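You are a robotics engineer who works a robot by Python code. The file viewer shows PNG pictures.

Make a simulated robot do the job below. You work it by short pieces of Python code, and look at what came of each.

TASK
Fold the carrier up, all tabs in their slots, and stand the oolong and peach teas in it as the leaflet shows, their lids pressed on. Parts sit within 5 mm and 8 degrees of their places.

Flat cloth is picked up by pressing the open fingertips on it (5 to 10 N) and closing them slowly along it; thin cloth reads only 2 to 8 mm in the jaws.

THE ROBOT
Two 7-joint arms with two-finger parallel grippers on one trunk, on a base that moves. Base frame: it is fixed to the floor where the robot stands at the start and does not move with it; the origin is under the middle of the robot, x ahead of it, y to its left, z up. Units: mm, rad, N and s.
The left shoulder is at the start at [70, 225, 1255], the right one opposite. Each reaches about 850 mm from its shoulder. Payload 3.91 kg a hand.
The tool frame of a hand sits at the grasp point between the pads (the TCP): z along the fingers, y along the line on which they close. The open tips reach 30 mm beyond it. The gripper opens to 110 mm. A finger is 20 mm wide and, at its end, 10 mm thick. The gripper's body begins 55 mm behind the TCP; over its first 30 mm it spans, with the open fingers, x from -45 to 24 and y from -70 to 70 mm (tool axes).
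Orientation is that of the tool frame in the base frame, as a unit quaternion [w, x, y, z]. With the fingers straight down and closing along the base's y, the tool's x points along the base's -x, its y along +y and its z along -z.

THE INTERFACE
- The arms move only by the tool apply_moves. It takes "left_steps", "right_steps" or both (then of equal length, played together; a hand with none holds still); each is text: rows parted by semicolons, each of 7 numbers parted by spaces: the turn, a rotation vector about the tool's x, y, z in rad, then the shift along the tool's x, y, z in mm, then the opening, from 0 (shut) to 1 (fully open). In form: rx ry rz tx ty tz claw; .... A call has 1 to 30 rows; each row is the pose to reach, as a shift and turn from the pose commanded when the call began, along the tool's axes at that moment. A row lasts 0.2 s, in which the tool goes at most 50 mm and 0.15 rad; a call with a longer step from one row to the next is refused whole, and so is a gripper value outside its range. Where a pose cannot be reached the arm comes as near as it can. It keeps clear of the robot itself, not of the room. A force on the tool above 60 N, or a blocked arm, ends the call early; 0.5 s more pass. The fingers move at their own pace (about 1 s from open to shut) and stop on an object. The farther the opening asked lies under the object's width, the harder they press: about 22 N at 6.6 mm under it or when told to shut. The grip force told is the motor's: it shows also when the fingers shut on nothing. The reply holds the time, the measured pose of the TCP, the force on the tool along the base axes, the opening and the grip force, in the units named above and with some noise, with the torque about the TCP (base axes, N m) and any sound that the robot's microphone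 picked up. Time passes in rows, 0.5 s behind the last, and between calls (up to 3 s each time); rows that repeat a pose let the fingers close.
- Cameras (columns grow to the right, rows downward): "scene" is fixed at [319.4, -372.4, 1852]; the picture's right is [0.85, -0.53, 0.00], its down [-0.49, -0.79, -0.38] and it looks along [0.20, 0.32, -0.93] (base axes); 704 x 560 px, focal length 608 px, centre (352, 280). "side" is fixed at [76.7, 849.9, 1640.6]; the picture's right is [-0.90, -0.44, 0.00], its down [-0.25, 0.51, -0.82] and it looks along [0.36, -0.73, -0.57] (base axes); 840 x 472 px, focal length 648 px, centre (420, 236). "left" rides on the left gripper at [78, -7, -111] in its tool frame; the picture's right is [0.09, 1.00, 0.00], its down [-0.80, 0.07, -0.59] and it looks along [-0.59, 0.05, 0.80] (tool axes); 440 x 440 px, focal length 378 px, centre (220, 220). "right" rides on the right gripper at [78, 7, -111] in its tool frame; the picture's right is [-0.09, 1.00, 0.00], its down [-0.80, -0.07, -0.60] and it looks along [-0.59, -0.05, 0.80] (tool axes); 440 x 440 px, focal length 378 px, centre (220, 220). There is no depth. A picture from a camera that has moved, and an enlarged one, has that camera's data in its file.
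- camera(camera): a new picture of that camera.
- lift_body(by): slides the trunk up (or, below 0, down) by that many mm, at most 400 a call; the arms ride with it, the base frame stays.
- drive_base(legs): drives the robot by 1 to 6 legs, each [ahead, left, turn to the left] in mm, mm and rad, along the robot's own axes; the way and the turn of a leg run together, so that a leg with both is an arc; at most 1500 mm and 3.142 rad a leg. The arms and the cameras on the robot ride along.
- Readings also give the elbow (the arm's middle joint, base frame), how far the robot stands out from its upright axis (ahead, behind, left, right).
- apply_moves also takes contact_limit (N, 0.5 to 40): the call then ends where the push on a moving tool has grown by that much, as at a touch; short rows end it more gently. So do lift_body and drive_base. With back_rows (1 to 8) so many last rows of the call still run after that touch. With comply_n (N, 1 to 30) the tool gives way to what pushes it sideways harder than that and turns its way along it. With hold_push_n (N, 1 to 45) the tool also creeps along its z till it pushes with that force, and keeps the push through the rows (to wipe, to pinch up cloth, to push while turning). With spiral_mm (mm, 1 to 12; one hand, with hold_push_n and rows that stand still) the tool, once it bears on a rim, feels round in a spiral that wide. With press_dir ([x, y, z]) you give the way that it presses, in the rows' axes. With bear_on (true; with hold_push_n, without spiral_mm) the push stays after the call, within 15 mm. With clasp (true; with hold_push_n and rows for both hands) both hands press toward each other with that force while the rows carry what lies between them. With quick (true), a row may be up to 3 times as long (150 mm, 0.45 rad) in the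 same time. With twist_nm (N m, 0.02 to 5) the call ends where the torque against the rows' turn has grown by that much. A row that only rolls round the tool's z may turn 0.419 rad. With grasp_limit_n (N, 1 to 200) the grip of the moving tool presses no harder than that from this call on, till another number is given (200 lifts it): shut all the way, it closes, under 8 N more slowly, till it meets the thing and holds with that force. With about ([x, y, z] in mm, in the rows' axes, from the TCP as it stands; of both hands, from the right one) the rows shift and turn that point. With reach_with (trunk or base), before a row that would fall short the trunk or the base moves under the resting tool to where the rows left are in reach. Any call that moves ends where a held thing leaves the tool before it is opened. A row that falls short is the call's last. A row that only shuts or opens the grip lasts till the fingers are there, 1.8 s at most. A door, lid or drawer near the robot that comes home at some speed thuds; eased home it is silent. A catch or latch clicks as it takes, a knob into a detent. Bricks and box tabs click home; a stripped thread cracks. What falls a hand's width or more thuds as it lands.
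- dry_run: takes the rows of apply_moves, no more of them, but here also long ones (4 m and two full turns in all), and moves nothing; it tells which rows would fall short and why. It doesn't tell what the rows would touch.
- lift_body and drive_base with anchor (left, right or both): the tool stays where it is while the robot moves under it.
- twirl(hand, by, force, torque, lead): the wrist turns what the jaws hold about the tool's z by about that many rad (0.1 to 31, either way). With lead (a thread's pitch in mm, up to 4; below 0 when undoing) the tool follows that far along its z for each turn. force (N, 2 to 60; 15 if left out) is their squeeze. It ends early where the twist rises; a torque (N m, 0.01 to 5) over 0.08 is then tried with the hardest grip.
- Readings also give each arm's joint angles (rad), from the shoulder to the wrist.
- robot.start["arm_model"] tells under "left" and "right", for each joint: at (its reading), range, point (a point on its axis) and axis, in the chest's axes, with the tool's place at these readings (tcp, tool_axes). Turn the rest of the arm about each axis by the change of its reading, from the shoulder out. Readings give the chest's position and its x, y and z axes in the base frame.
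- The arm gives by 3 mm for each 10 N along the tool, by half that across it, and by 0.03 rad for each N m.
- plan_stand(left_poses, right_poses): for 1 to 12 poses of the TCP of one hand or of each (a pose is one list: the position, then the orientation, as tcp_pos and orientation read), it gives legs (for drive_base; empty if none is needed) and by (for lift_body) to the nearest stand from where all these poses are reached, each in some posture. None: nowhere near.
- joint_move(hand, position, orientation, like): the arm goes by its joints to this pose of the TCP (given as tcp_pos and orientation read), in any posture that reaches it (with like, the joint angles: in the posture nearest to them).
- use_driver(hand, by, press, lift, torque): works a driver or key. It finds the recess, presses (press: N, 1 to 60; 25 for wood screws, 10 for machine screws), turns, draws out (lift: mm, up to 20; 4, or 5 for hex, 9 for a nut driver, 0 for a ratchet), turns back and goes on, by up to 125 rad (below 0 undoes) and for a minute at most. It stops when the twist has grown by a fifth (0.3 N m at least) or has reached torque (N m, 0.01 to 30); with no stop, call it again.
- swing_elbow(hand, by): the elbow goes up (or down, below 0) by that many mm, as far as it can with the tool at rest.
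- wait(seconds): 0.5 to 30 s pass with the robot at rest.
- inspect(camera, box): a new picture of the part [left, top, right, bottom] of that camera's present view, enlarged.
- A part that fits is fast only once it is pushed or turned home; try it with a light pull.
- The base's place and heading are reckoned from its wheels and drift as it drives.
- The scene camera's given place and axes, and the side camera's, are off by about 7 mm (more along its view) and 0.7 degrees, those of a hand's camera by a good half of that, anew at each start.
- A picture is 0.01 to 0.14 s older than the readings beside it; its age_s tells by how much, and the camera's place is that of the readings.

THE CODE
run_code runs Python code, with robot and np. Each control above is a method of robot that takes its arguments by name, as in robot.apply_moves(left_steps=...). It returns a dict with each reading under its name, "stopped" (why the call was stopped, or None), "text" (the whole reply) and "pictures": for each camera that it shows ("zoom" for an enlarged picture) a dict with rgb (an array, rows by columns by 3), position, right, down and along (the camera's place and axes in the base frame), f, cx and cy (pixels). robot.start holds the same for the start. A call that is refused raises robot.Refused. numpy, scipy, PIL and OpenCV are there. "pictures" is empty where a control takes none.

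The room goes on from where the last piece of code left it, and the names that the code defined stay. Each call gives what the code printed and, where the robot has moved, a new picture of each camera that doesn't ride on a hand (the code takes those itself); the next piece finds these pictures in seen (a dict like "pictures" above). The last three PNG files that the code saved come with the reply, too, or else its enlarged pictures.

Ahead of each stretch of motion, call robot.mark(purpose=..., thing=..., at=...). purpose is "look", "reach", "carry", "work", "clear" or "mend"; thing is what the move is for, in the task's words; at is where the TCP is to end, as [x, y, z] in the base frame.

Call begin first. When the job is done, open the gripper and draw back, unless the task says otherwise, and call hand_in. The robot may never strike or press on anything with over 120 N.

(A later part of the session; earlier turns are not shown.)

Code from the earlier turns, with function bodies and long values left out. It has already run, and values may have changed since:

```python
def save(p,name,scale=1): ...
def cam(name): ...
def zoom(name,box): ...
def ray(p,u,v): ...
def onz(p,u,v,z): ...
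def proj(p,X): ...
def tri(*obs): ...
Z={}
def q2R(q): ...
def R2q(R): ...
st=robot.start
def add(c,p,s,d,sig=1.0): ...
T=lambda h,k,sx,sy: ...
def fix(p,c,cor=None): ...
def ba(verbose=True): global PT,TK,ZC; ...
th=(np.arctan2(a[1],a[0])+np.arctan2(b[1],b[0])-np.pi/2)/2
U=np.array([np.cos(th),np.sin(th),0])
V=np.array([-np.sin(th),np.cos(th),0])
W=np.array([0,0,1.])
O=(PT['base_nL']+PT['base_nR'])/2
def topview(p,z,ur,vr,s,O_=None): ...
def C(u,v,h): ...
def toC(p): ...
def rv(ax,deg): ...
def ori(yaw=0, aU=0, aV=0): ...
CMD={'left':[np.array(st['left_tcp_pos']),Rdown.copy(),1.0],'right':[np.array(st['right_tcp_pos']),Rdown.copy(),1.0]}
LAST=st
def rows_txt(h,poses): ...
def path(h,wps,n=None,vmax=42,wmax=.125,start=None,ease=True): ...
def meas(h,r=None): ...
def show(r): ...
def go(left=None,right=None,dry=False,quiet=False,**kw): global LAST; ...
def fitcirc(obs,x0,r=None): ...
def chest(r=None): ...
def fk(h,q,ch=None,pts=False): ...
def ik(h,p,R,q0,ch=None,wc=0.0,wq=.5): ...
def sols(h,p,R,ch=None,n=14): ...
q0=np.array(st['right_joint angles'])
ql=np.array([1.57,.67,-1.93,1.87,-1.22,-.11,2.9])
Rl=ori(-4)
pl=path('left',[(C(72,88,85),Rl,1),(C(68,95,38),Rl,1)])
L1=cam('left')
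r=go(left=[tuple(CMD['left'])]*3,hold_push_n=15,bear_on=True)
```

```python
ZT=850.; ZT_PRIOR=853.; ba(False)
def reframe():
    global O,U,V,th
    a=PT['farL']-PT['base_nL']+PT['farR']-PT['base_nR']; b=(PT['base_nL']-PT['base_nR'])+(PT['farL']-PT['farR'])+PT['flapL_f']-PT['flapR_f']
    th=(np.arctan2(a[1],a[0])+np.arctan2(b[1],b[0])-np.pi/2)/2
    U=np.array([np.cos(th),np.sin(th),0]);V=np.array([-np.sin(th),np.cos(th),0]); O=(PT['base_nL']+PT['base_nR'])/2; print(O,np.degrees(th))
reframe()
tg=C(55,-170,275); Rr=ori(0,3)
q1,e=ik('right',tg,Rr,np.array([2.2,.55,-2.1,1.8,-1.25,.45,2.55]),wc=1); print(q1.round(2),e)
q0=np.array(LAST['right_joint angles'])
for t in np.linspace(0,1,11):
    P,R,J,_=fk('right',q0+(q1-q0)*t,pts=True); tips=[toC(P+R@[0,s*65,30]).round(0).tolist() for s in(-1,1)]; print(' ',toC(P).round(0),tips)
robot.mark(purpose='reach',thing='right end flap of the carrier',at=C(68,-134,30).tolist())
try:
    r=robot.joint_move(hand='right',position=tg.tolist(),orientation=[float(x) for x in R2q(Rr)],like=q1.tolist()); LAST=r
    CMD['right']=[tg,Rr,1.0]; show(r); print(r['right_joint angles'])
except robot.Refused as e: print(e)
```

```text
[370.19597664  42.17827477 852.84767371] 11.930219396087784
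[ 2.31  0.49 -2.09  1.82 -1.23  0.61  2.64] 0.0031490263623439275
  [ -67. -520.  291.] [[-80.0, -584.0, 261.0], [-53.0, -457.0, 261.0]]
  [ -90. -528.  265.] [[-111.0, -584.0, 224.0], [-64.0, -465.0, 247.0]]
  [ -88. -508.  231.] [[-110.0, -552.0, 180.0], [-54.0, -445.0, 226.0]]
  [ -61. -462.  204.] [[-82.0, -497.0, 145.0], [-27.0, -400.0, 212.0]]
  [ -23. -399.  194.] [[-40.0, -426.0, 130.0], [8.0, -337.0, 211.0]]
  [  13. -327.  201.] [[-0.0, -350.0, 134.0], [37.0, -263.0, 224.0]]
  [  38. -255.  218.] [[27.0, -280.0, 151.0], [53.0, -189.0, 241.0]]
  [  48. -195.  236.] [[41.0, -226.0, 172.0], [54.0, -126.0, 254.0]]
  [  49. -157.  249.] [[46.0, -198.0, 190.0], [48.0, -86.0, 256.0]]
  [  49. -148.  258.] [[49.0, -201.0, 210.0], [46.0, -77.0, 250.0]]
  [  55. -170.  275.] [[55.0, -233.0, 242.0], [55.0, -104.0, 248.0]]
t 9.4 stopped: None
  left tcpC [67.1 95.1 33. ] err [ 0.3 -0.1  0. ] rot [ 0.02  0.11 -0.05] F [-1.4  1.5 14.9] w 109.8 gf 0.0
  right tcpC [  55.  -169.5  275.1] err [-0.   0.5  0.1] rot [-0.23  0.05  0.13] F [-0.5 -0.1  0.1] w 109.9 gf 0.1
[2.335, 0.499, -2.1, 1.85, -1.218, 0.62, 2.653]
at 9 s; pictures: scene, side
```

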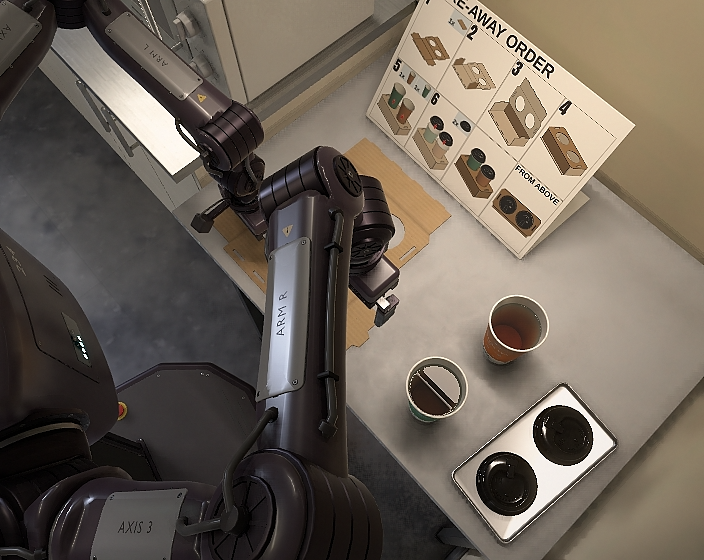

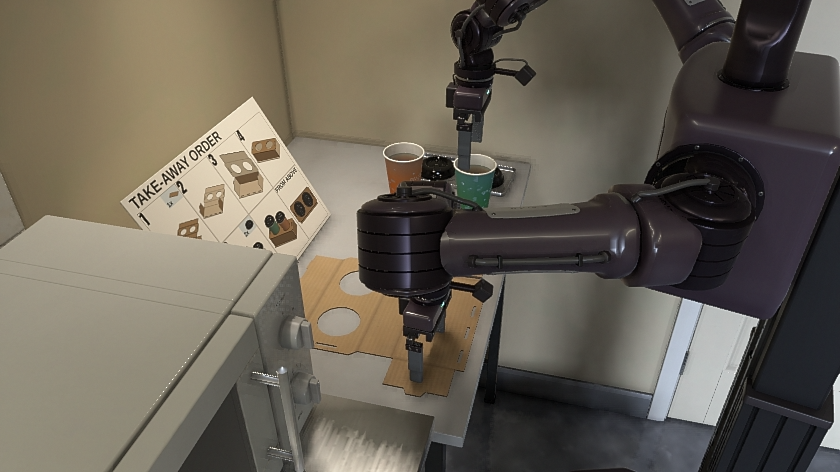

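```python
R1=cam('right'); save(R1,'a.png',2)
Z['s_lids']=zoom('scene',[445,378,625,548]); save(Z['s_lids'],'c.png',1.5)
def pad(p,R,s,w=110): return (p-R@np.array([0,s*w/2,30.]),R,w/110)
Rr=ori(0,2.5)
pr=path('right',[pad(C(66,-196,90),Rr,-1),pad(C(68,-191,4),Rr,-1)])
go(right=pr,dry=True)
r=go(right=pr)
R2=cam('right'); save(R2,'b.png',2); H2=meas('right')
```

```text
7 rows: every row is in reach
t 11.3 stopped: None
  left tcpC [67.1 95.1 33. ] err [ 0.3 -0.1  0. ] rot [ 0.02  0.11 -0.05] F [-1.5  1.7 13.7] w 109.8 gf 0.1
  right tcpC [  69.7 -137.    35.6] err [ 1.7  0.3 -0.8] rot [-0.09 -0.14  0.24] F [-0.8 -0.2 -0.1] w 109.9 gf 0.1
  | right joints allow a turn about the tool's z of: [0.524, -5.934]
at 11 s; pictures: scene, side, a.png, c.png, b.png
```

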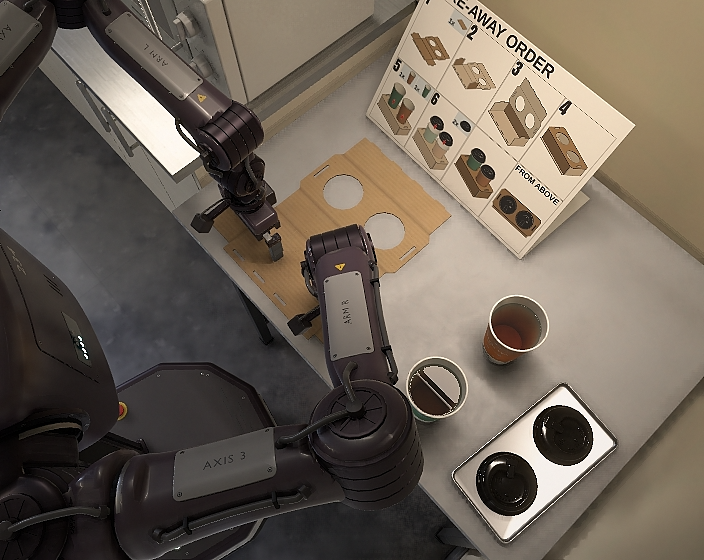

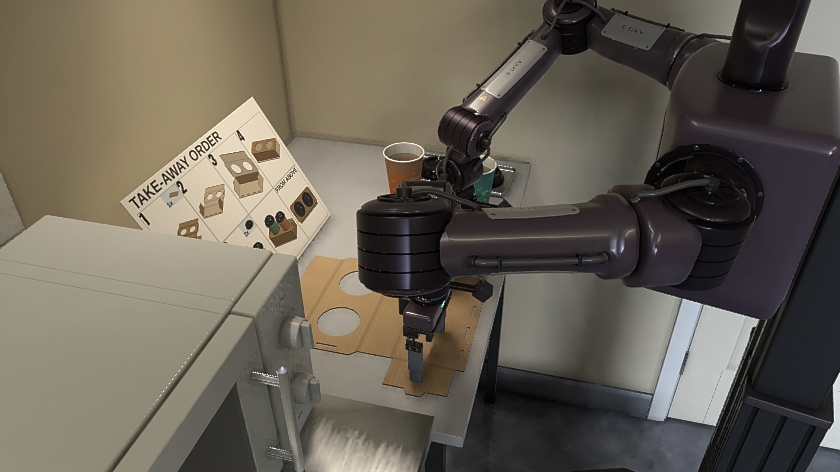

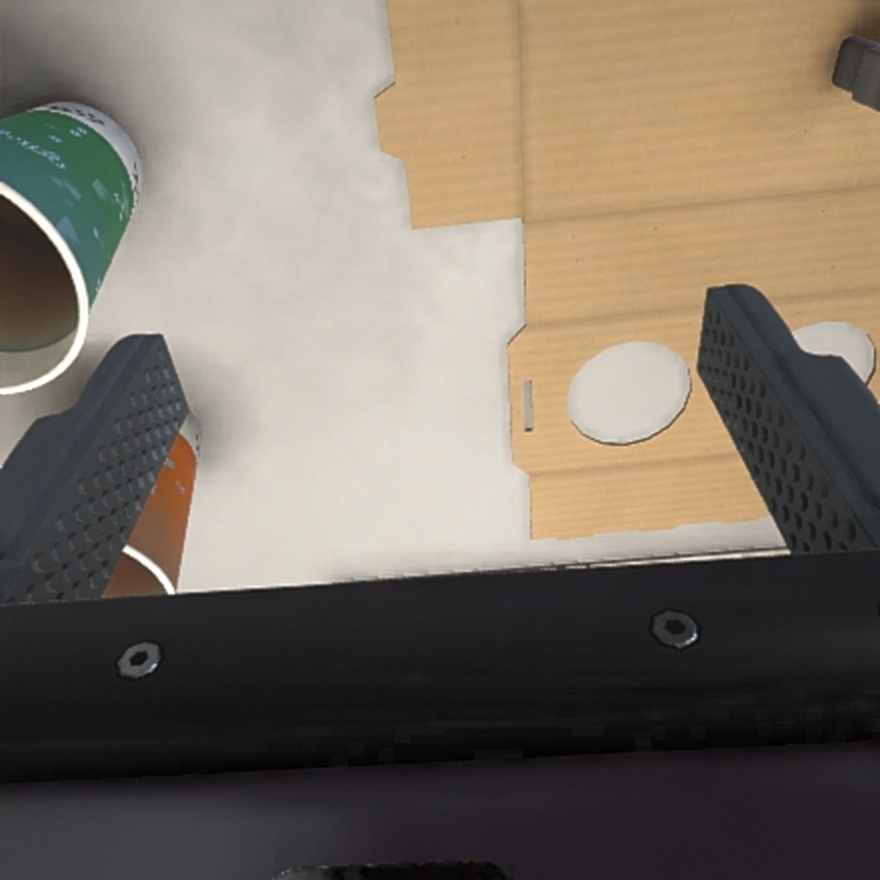

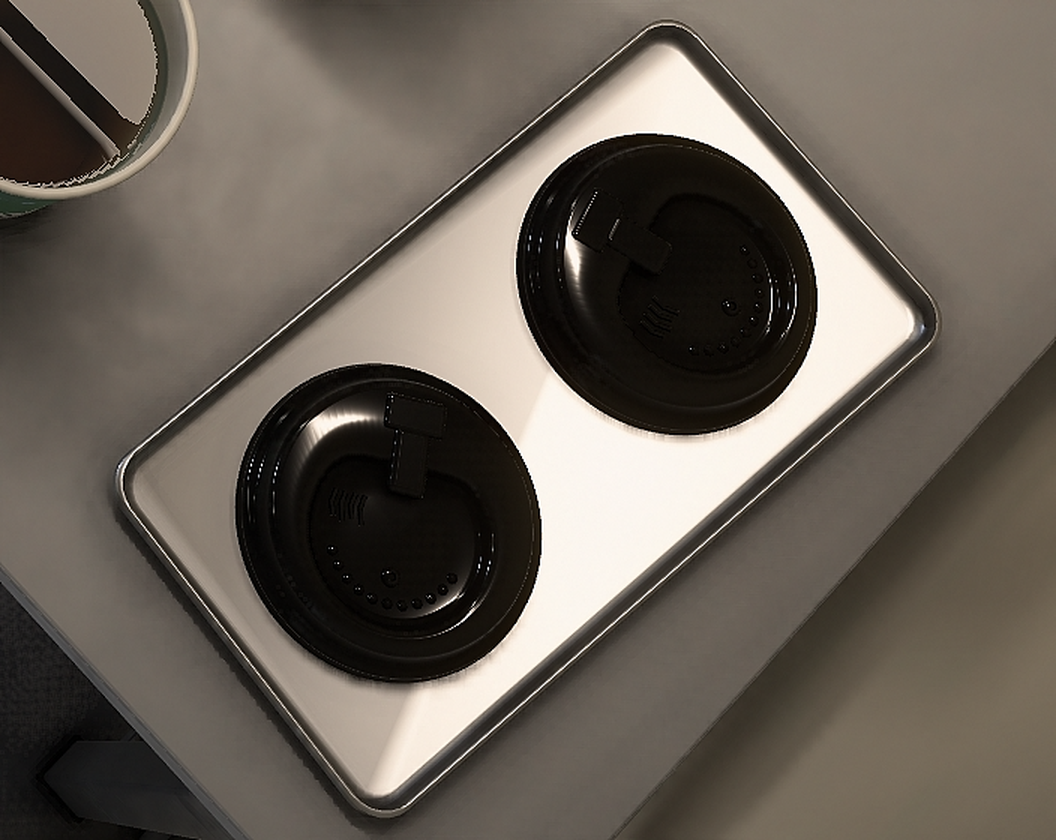

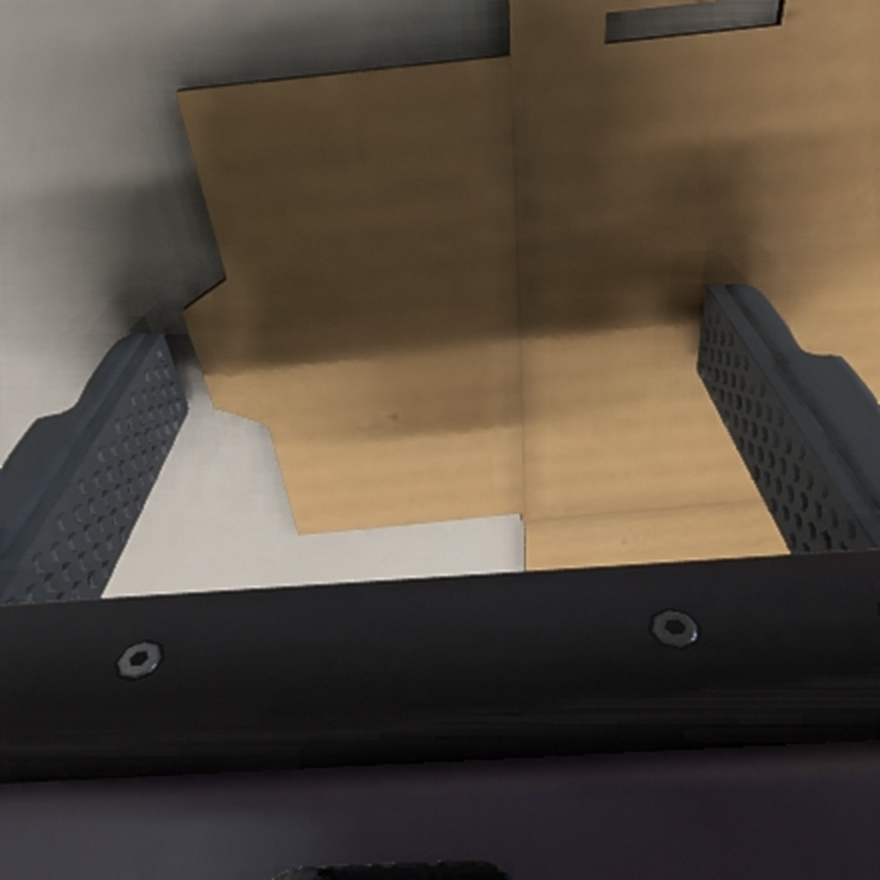

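```python
add('right',R1,2,dict(tabR_root_n=(395,82),tabR_tip_n=(374,98),tabR_tip_f=(380,152),tabR_root_f=(402,160),flapR_f=(412,229),flapR_root_f=(521,218),topR_n=(526,326),topR_n2=(508,346),topR_f2=(513,463),topR_f=(529,476),farR=(532,540)),1.0)
add('right',R2,2,dict(flapR_n=(177,91),flapR_root_n=(510,56),tabR_root_n=(226,279),tabR_tip_n=(184,311),tabR_tip_f=(214,408),tabR_root_f=(268,424),flapR_f=(298,535),flapR_root_f=(520,513),s1_fr=(605,43),s1_nr=(606,13),s1_fl=(783,24)),1.0)
ba(); reframe()
for k in['tabR_tip_n','tabR_tip_f','flapR_root_n','flapR_root_f','tabL_tip_n','tabL_tip_f','farR','farL']: print(k,toC(PT[k]).round(1))
p,R=meas('right'); print('pad',toC(p+R@[0,-55,30]))
f=fix(R2,'right'); print(toC(onz(f,92.2,155.7,853)),toC(onz(f,107.2,204.2,853)), [toC(onz(f,u/2,v/2,853.2)).round(1) for u,v in[(163,335),(188,409)]])
```

```text
scene [-4.5 -0.7  2.5] [ 0.01 -1.04 -1.17]
side [-0.7 -0.5  3.2] [-0.22 -0.2   0.13]
left [-2.9  1.6 -0.5] [-0.04  0.69  0.04]
right [ 2.  -3.3 -0.4] [-0.13 -0.08  0.08]
z 853.2109167772594 0.3723001809619553 {'tip': array([ 9.7, 55.7, 30.1]), 'fs': array([  5.5,  70.9, -48.5]), 'b1': array([ 23.3,  25. , -64.3]), 'b2': array([ 23.1,  45.7, -64. ])} rms 0.8332545315881406 sd pt [0.4  0.37 0.39 0.38]
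right ('T', 'R0', 'b1', 1, 1) 2.4
side ('T', 'R0', 'b1', 1, 1) 1.9
right ('T', 'R0', 'b1', 1, -1) 1.9
side flapL_root_f 1.8
side ('T', 'R0', 'tip', 1, -1) 1.8
right tabR_root_f 1.7
[370.05071534  43.31637334 853.21091678] 11.9219864075108
tabR_tip_n [  55.5 -185.6    3.2]
tabR_tip_f [  79.1 -185.7    3.2]
flapR_root_n [  14.5 -117.3    3.2]
flapR_root_f [ 120.2 -118.1    3.2]
tabL_tip_n [ 55.7 186.1   3.2]
tabL_tip_f [ 79.5 186.5   3.2]
farR [ 351.6 -117.2    3.2]
farL [351.8 117.6   3.2]
pad [  69.91929916 -191.86763033    3.31806737]
[  55.60768151 -185.20245472    3.        ] [  79.64845209 -185.43667472    3.        ] [array([  60.3, -191. ,    3.2]), array([  79. , -191.2,    3.2])]
at 11 s; pictures: none, as the robot has not moved
```

```python
def dC(du,dv,dh): return du*U+dv*V+dh*W
def rel(h,lst):
    p,R,g=CMD[h]; return [(p+dC(*d),R,g) for d in lst]
robot.mark(purpose='reach',thing='right end flap of the carrier',at=(CMD['right'][0]+dC(-2,7,-2.3)).tolist())
rows=rel('right',[(-1.2,2,-1.5),(-2,3.8,-2.3)]+[(-2,3.8+.6*i,-2.3) for i in range(1,9)])
r=go(right=rows,contact_limit=3)
p,R=meas('right'); print('pad',toC(p+R@[0,-55,30]))
save(cam('right'),'a.png',2)
```

```text
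t 13.5 stopped: stopped in row 9 (right hand): the force on the tool changed by as much as was asked; the commanded pose now lies on the row's line, as far along as the tool got
  left tcpC [67. 94. 33.] err [ 0.3 -0.1  0. ] rot [ 0.02  0.11 -0.05] F [-1.3  1.8 14.6] w 109.8 gf 0.1
  right tcpC [  67.6 -134.1   33.8] err [0. 0. 0.] rot [-0.55 -0.09 -0.11] F [-0.2 -2.5 -1.2] w 109.9 gf 0.0
  | right joints allow a turn about the tool's z of: [0.524, -5.934]
  | stopped in row 9 (right hand): the force on the tool changed by as much as was asked; the commanded pose now lies on the row's line, as far along as the tool got
pad [  67.56125314 -188.02339684    1.94713205]
at 13 s; pictures: scene, side, a.png
```

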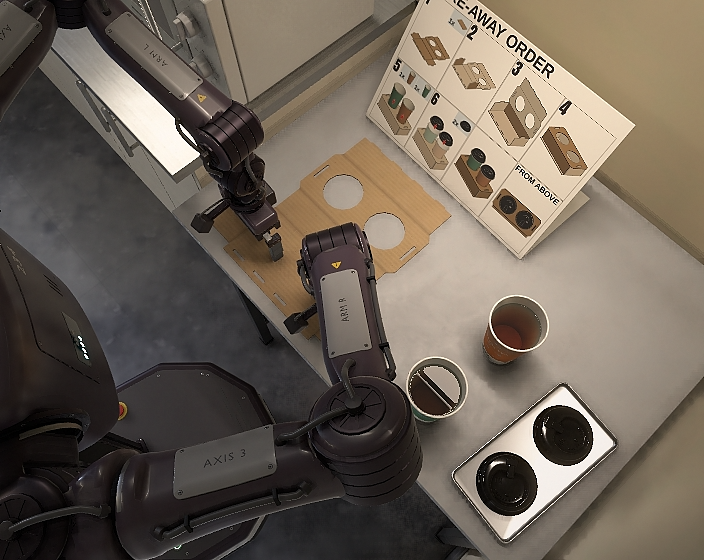

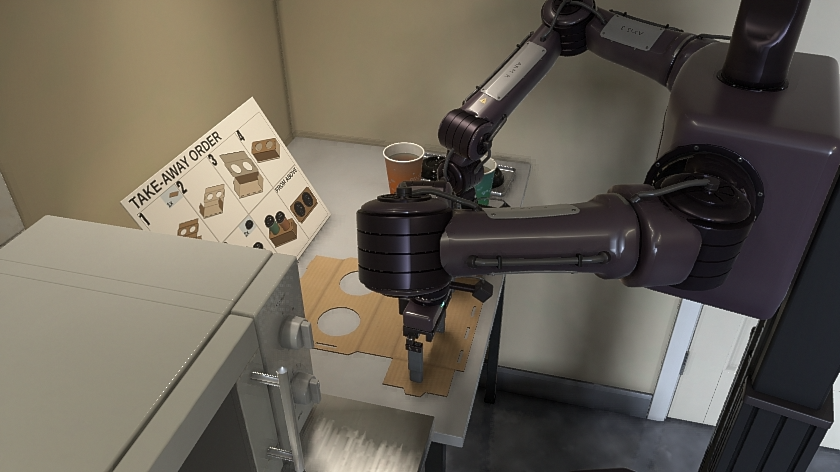

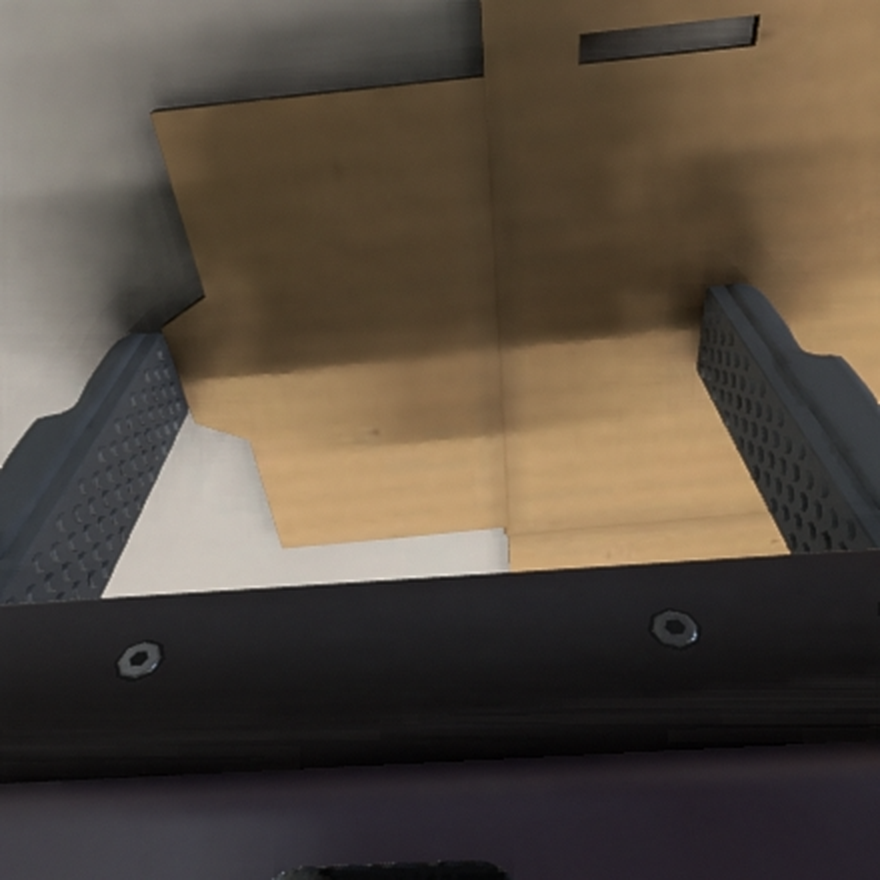

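```python
robot.mark(purpose='work',thing='right end flap, fold it up',at=C(68,-100,90).tolist())
r=go(right=rel('right',[(0,-.3,-1.6),(0,1.0,-1.6),(0,2.0,-1.4)]))
p,R=meas('right'); print('pad',toC(p+R@[0,-55,30]))
save(cam('right'),'a.png',2)
```

```text
t 14.3 stopped: None
  left tcpC [67. 94. 33.] err [ 0.3 -0.1  0. ] rot [ 0.02  0.11 -0.05] F [-0.5  2.5 15.3] w 109.8 gf 0.1
  right tcpC [  66.7 -133.8   31.8] err [-1.  -1.7 -0.6] rot [-0.44 -0.1  -0.11] F [ 1.  -4.3  2.1] w 109.9 gf 0.1
  | right joints allow a turn about the tool's z of: [0.524, -5.934]
pad [ 6.66100529e+01 -1.87655552e+02 -1.60050312e-01]
at 14 s; pictures: scene, side, a.png
```

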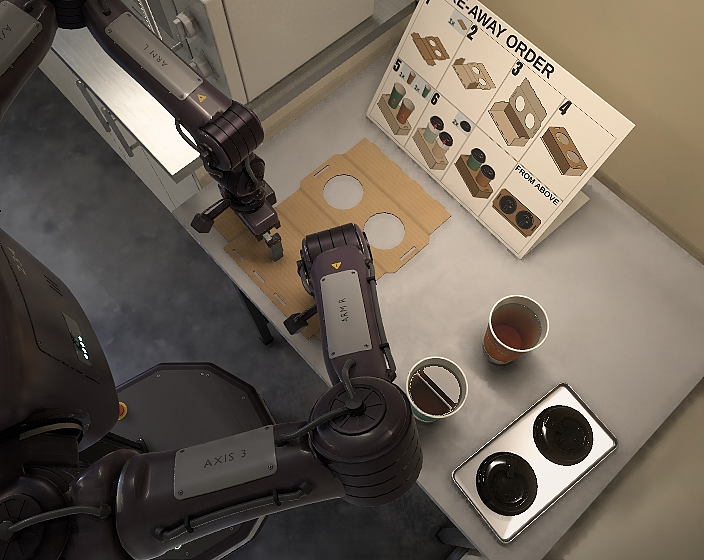

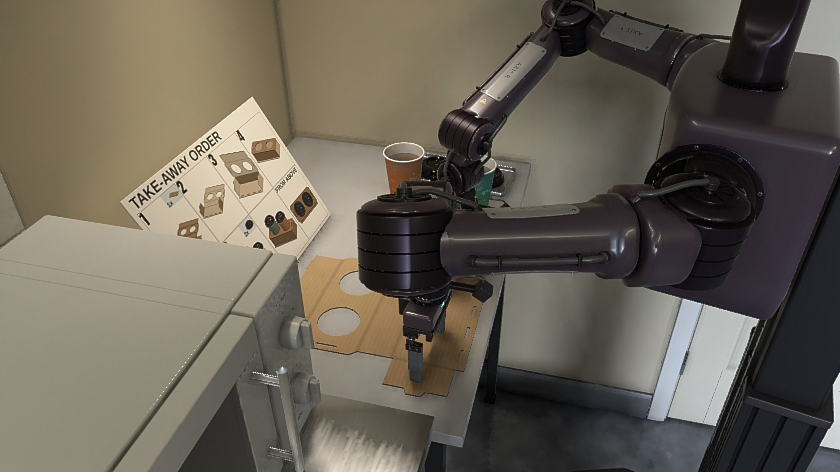

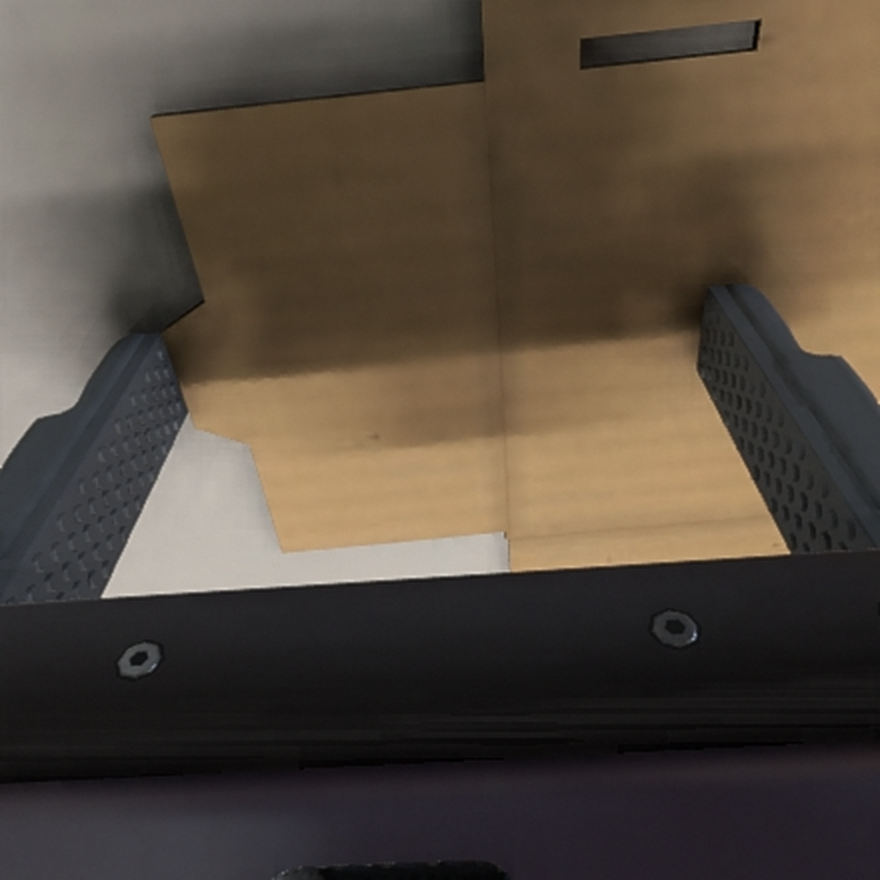

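```python
def arc(Rad,degs,d0,dfun,off=1.2):
    out=[]
    for a in degs:
        t=np.radians(a); d=dfun(a)
        out.append((-(Rad-d)*np.cos(t)-off*np.sin(t)+(Rad-d0),(Rad-d)*np.sin(t)-off*np.cos(t)+off))
    return out
P_R0=CMD['right'][0].copy()
A=arc(69.5,[2,7,14,22,30,38,46,54,60],1.7,lambda a:np.interp(a,[0,7,20,60],[1.7,2.4,2.6,3.3]))
r=go(right=rel('right',[(0,a,b) for a,b in A]))
p,R=meas('right'); print('pad',toC(p+R@[0,-55,30]))
save(cam('right'),'a.png',2)
```

```text
t 16.6 stopped: None
  left tcpC [67. 94. 33.] err [ 0.3 -0.1  0. ] rot [ 0.02  0.11 -0.05] F [-1.4  1.5 14.7] w 109.8 gf 0.1
  right tcpC [ 65.6 -98.5  89.5] err [-2.  -0.1 -0.8] rot [ 0.15 -0.05  0.01] F [ 0.7 -0.6  0.9] w 109.9 gf 0.1
  | right joints allow a turn about the tool's z of: [0.349, -6.109]
pad [  65.66508353 -152.05245354   56.99273803]
at 17 s; pictures: scene, side, a.png
```

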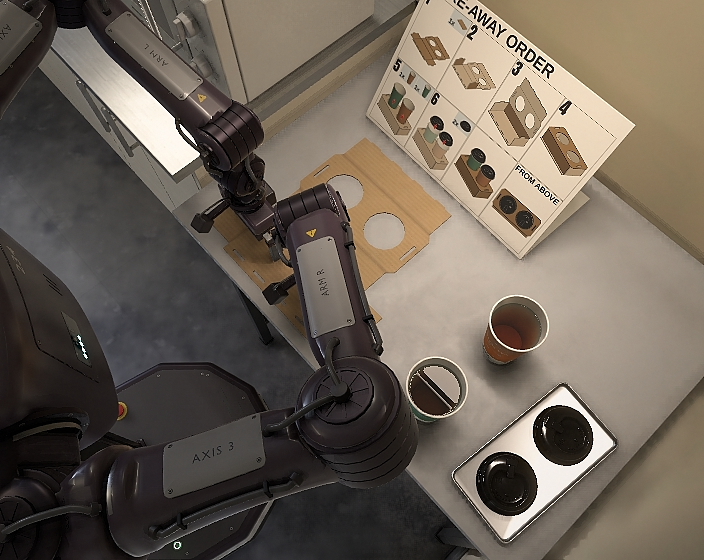

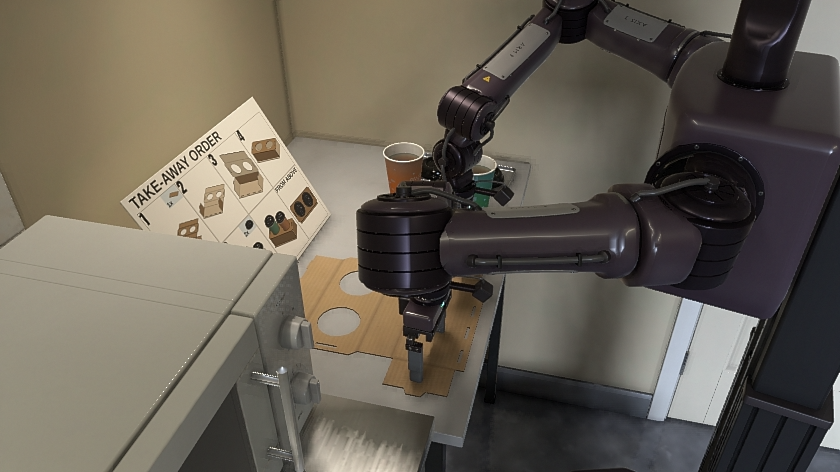

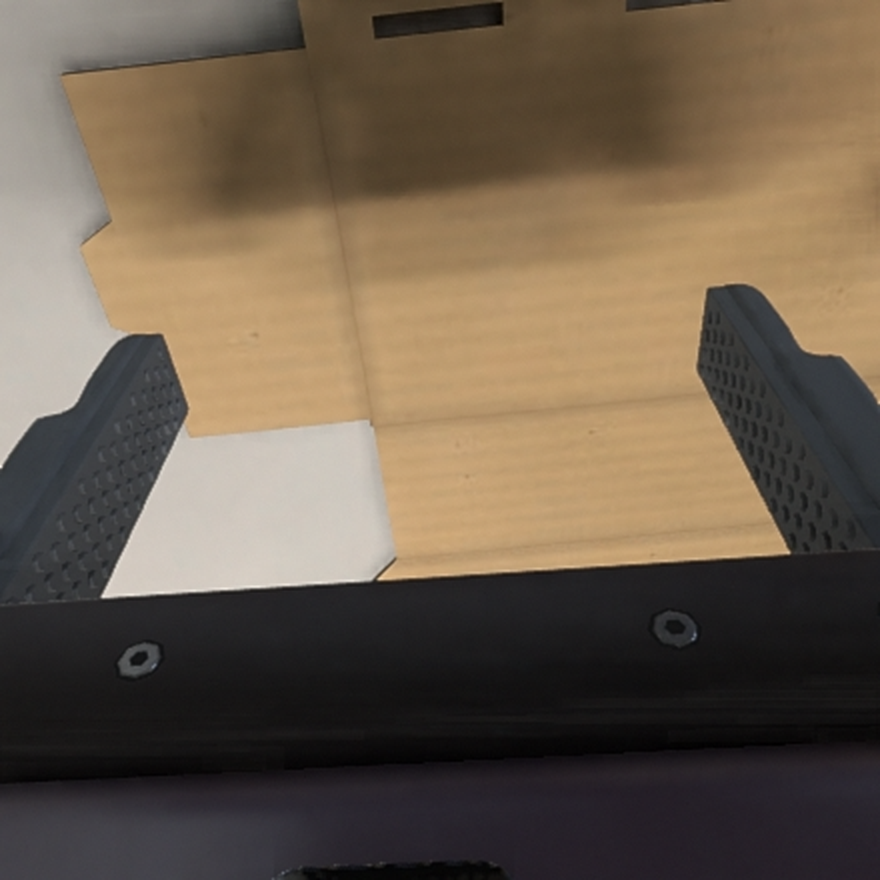

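```python
R3=cam('right'); f=fix(R3,'right')
for k,(u,v) in dict(flapR_n=(62,74),flapR_root_n=(304,48),tabR_root_n=(111,222),tabR_tip_n=(80,245),tabR_tip_f=(112,328),flapR_f=(191,437),flapR_root_f=(370,420),s1_fr=(374,38),s1_fl=(503,24)).items():
    print(k,toC(onz(f,(u+.5)/2,(v+.5)/2,853)).round(1),toC(PT[k]).round(1))
z=zoom('right',[0,0,220,240]); save(z,'a.png',2)
z=zoom('right',[30,150,130,250]); save(z,'b.png',2)
```

```text
flapR_n [  13.4 -175.2    3. ] [  14.7 -174.8    3.2]
flapR_root_n [  13.4 -118.2    3. ] [  14.5 -117.3    3.2]
tabR_root_n [  48.9 -176.1    3. ] [  49.6 -175.1    3.2]
tabR_tip_n [  54.2 -186.3    3. ] [  55.5 -185.6    3.2]
tabR_tip_f [  79.  -186.4    3. ] [  79.1 -185.7    3.2]
flapR_f [ 119.3 -175.2    3. ] [ 119.9 -174.8    3.2]
flapR_root_f [ 119.6 -118.2    3. ] [ 120.2 -118.1    3.2]
s1_fr [  12.9 -101.8    3. ] [  14.2 -101.     3.2]
s1_fl [ 12.9 -71.8   3. ] [ 14.1 -71.2   3.2]
at 17 s; pictures: a.png, b.png
```

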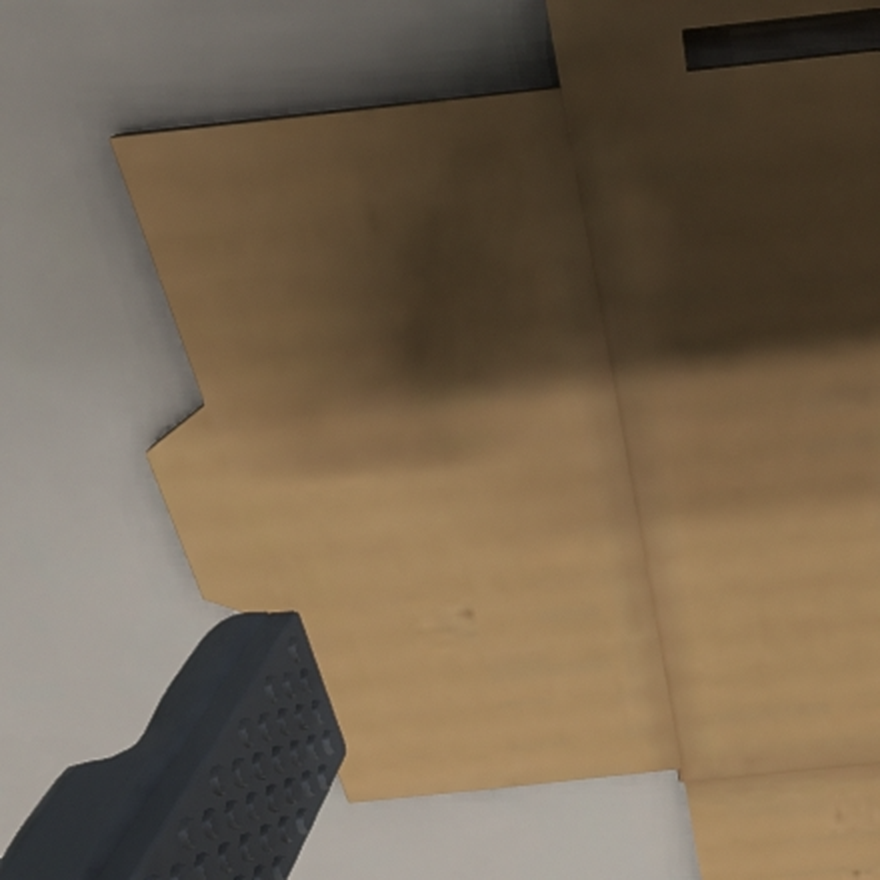

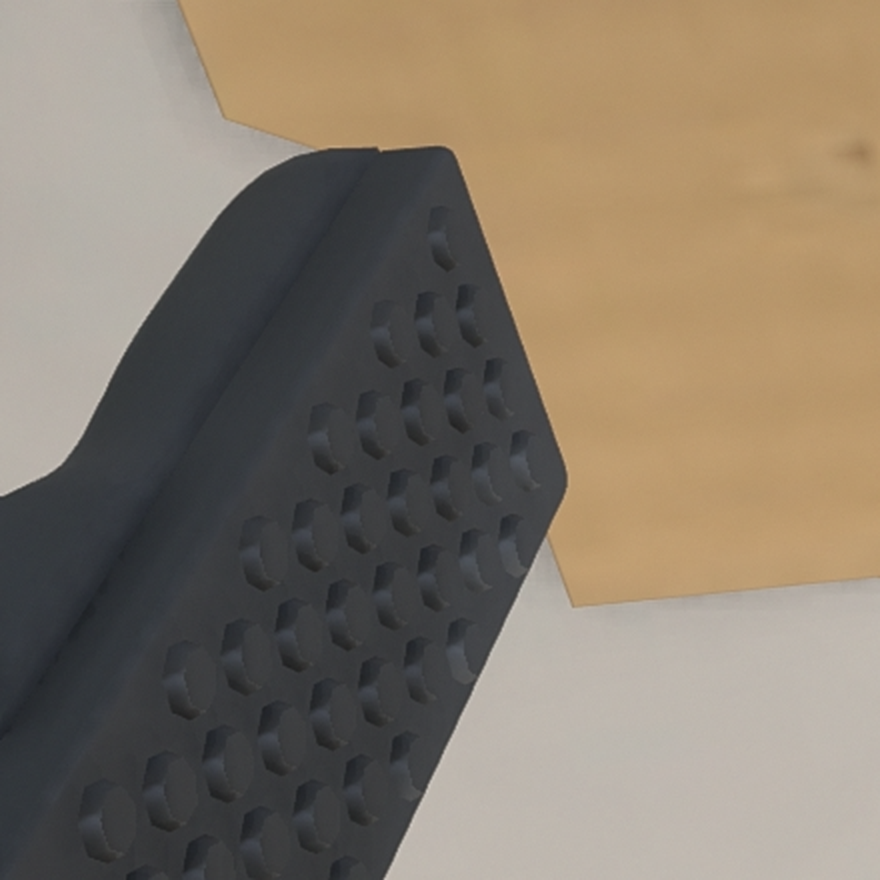

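```python
robot.mark(purpose='mend',thing='right end flap, take its edge again',at=pad(C(68,-190,1),Rr,-1)[0].tolist())
pr=path('right',[pad(C(68,-186,25),Rr,-1),pad(C(68,-191,6),Rr,-1)])+[pad(C(68,-190.5,1.2),Rr,-1)]
r=go(right=pr)
p,R=meas('right'); print('pad',toC(p+R@[0,-55,30]))
save(cam('right'),'a.png',2)
```

```text
t 17.8 stopped: None
  left tcpC [67. 94. 33.] err [ 0.3 -0.1  0. ] rot [ 0.02  0.11 -0.05] F [-2.5  0.4 13.9] w 109.8 gf 0.0
  right tcpC [  66.3 -135.9   32.1] err [-1.7  0.9 -1.5] rot [-0.08 -0.02  0.13] F [ 0.5 -0.1  0.2] w 109.9 gf 0.1
  | right joints allow a turn about the tool's z of: [0.524, -5.934]
pad [  66.4388766  -189.6293024    -0.19367307]
at 18 s; pictures: scene, side, a.png
```

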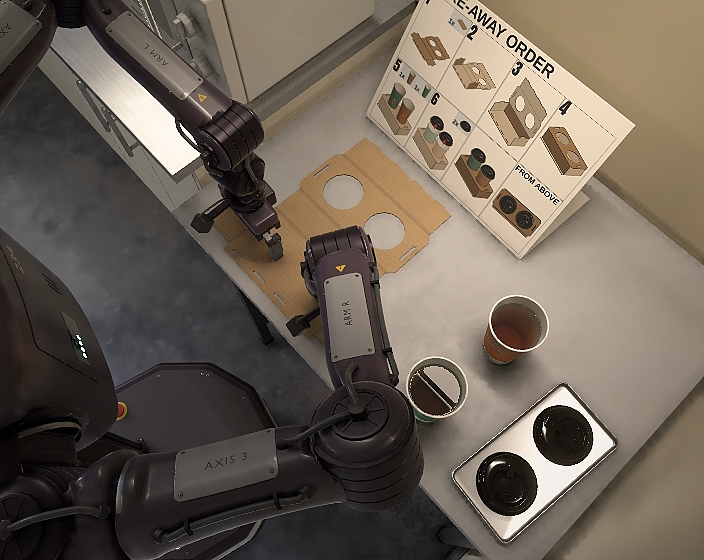

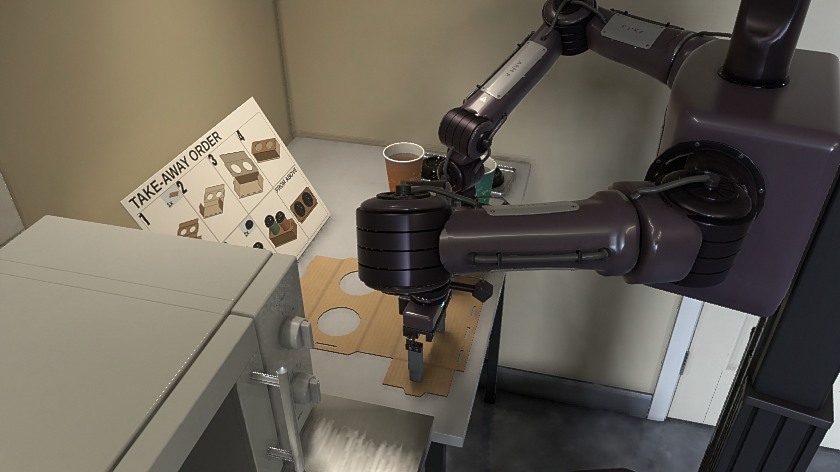

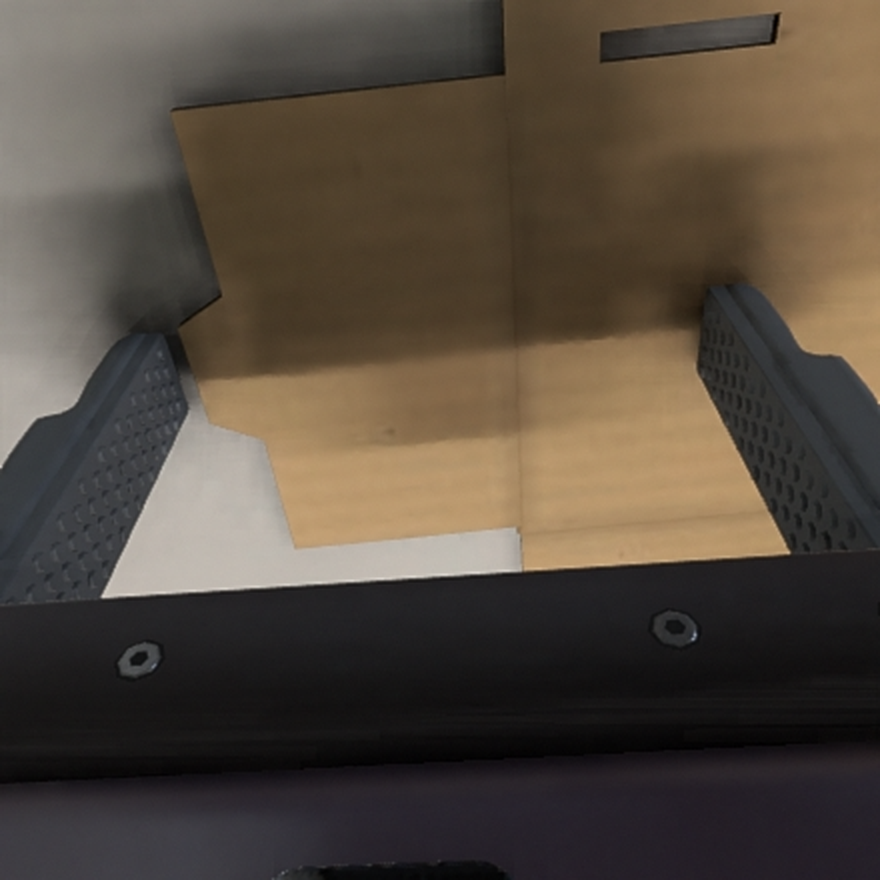

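```python
r=go(right=rel('right',[(0,.15*i,-.5*i) for i in range(1,8)]),contact_limit=2.5)
p,R=meas('right'); print('pad',toC(p+R@[0,-55,30]))
save(cam('right'),'a.png',2)
```

```text
t 18.4 stopped: stopped in row 1 (right hand): the force on the tool changed by as much as was asked; the commanded pose now lies on the row's line, as far along as the tool got
  left tcpC [67. 94. 33.] err [ 0.3 -0.1  0. ] rot [ 0.02  0.11 -0.05] F [-1.2  1.2 15.9] w 109.8 gf 0.1
  right tcpC [  66.4 -136.1   31.7] err [0. 0. 0.] rot [0.16 0.07 0.02] F [ 0.   0.1 -0.2] w 109.9 gf 0.1
  | right joints allow a turn about the tool's z of: [0.524, -5.934]
  | stopped in row 1 (right hand): the force on the tool changed by as much as was asked; the commanded pose now lies on the row's line, as far along as the tool got
pad [  66.35870817 -189.61217029   -0.81839622]
at 18 s; pictures: scene, side, a.png
```

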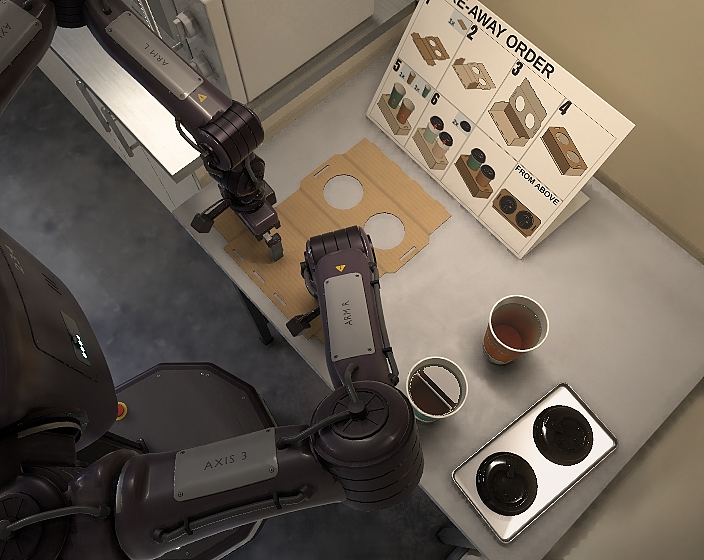

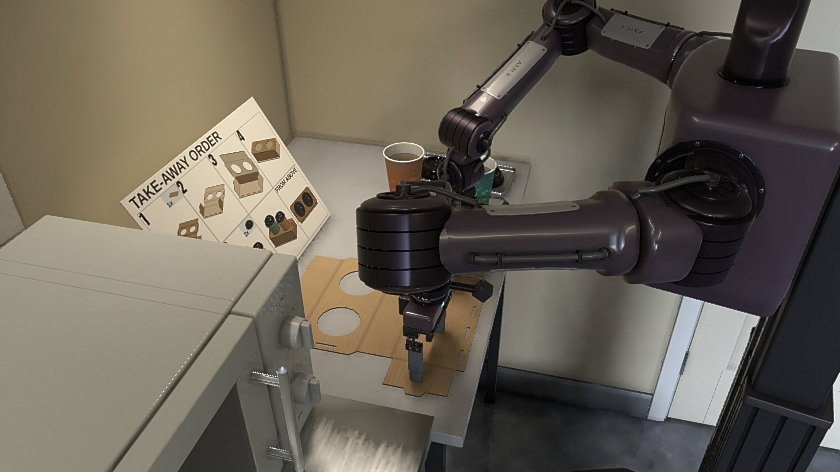

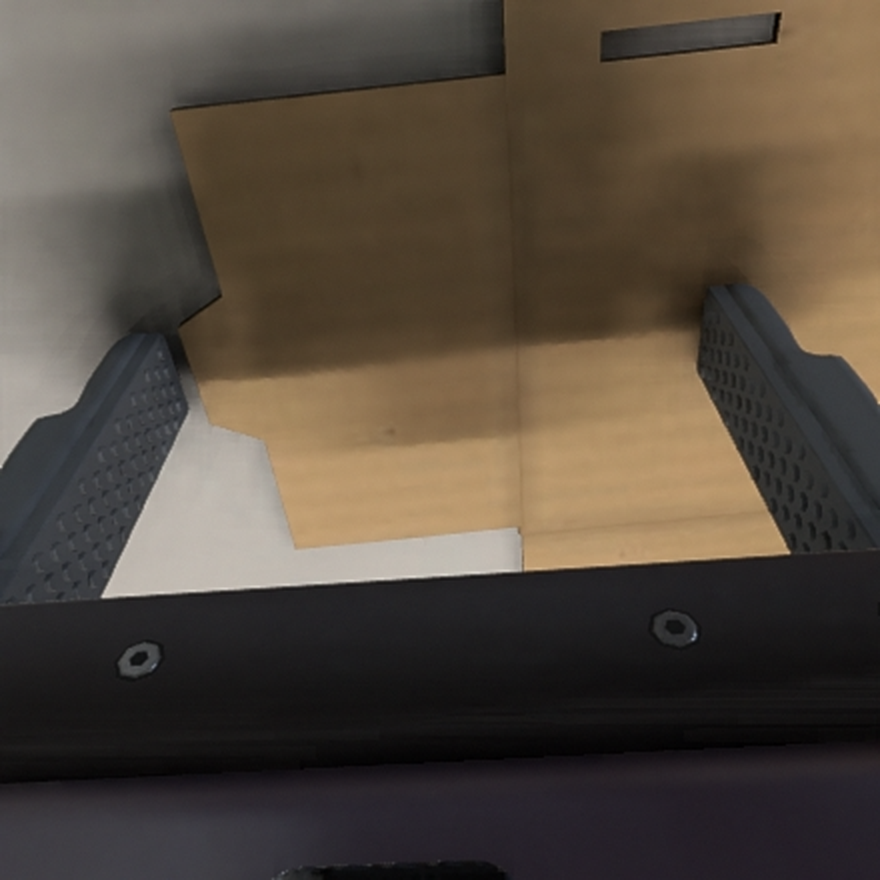

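```python
robot.mark(purpose='work',thing='right end flap, fold it up',at=C(68,-100,90).tolist())
pd=(CMD['right'][1].T@V).tolist()
lst=[(0,1.5,-.6)]+[(0,2,-.6)]*4+[(0,2+69.5*(1-np.cos(np.radians(a))),69.5*np.sin(np.radians(a))) for a in(1,3,6,9,13,17)]
r=go(right=rel('right',lst),hold_push_n=10,press_dir=pd)
p,R=meas('right'); print('pad',toC(p+R@[0,-55,30]), r['right_ft_torque'], r['left_ft_torque'])
save(cam('right'),'a.png',2)
```

```text
t 21.0 stopped: None
  left tcpC [67.1 94.4 33. ] err [0.4 0.3 0. ] rot [ 0.02  0.11 -0.05] F [-1.8  3.7 14.3] w 109.8 gf 0.1
  right tcpC [  68.3 -130.3   53.5] err [0. 0. 0.] rot [-0.67 -0.07 -0.11] F [ 0.3 -8.6  1.4] w 109.9 gf 0.6
  | right joints allow a turn about the tool's z of: [0.349, -5.934]
pad [  68.24186366 -184.34791714   21.75444529] [-0.29, -0.07, 0.01] [-0.01, 0.04, -0.04]
at 21 s; pictures: scene, side, a.png
```

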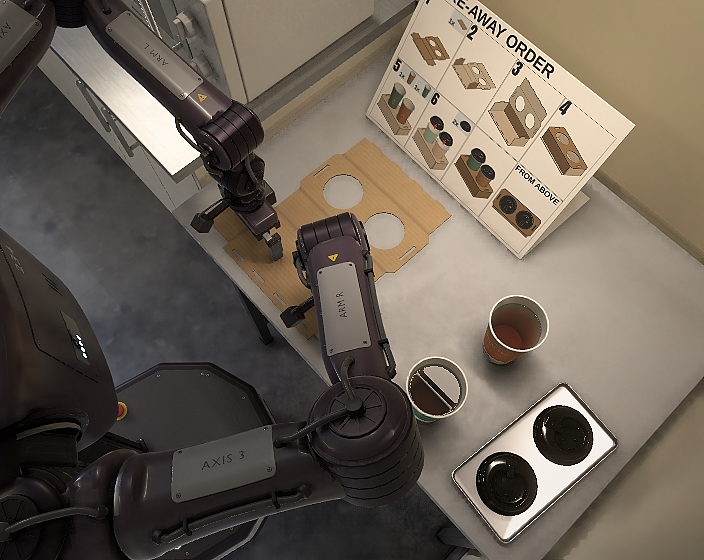

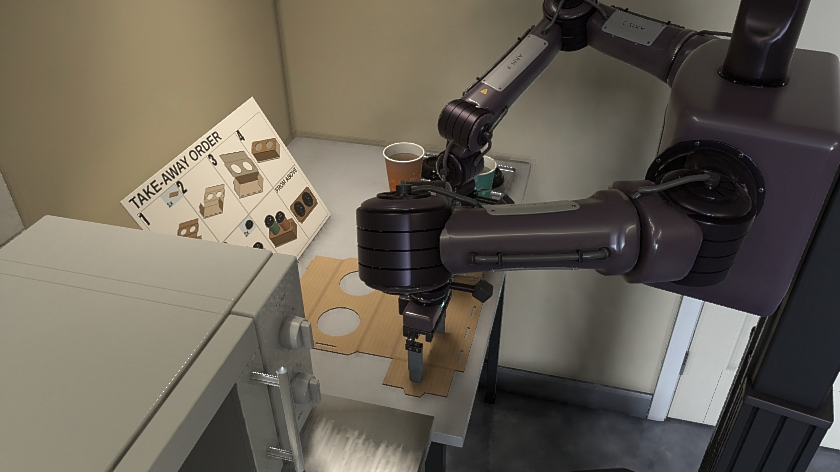

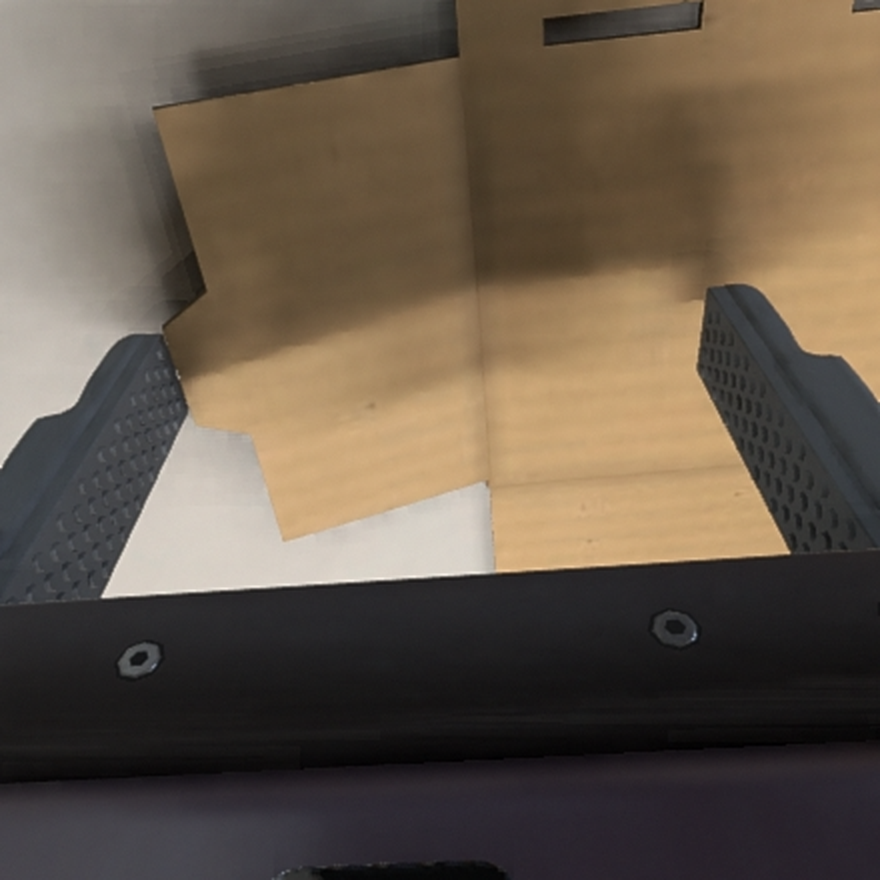

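```python
z=zoom('right',[50,140,130,220]); save(z,'a.png',2)
f=fix(cam('right'),'right')
def flap_angle(f,obs,s,vh=None):
    # obs: list of ((u_px,v_px),(u,r)) on the flap's inner face; s=-1 right, +1 left
    pass
def onu(f,u,v,uu):
    o,d=ray(f,u,v); return toC(o+d*((uu-toC(o)[0])/(d@U)))
print('root_f',toC(onz(f,485.5/2,481.5/2,853)),'root_n',toC(onz(f,458/2,57/2,853)),'slot',toC(onz(f,544/2,45/2,853)))
print('far corner',onu(f,285/2,541/2,120.3))
```

```text
root_f [ 120.51178947 -117.10167658    3.        ] root_n [  13.68041248 -116.50064605    3.        ] slot [ 13.18932332 -99.89787306   3.        ]
far corner [ 120.3        -170.87064874   20.08667192]
at 21 s; pictures: a.png
```

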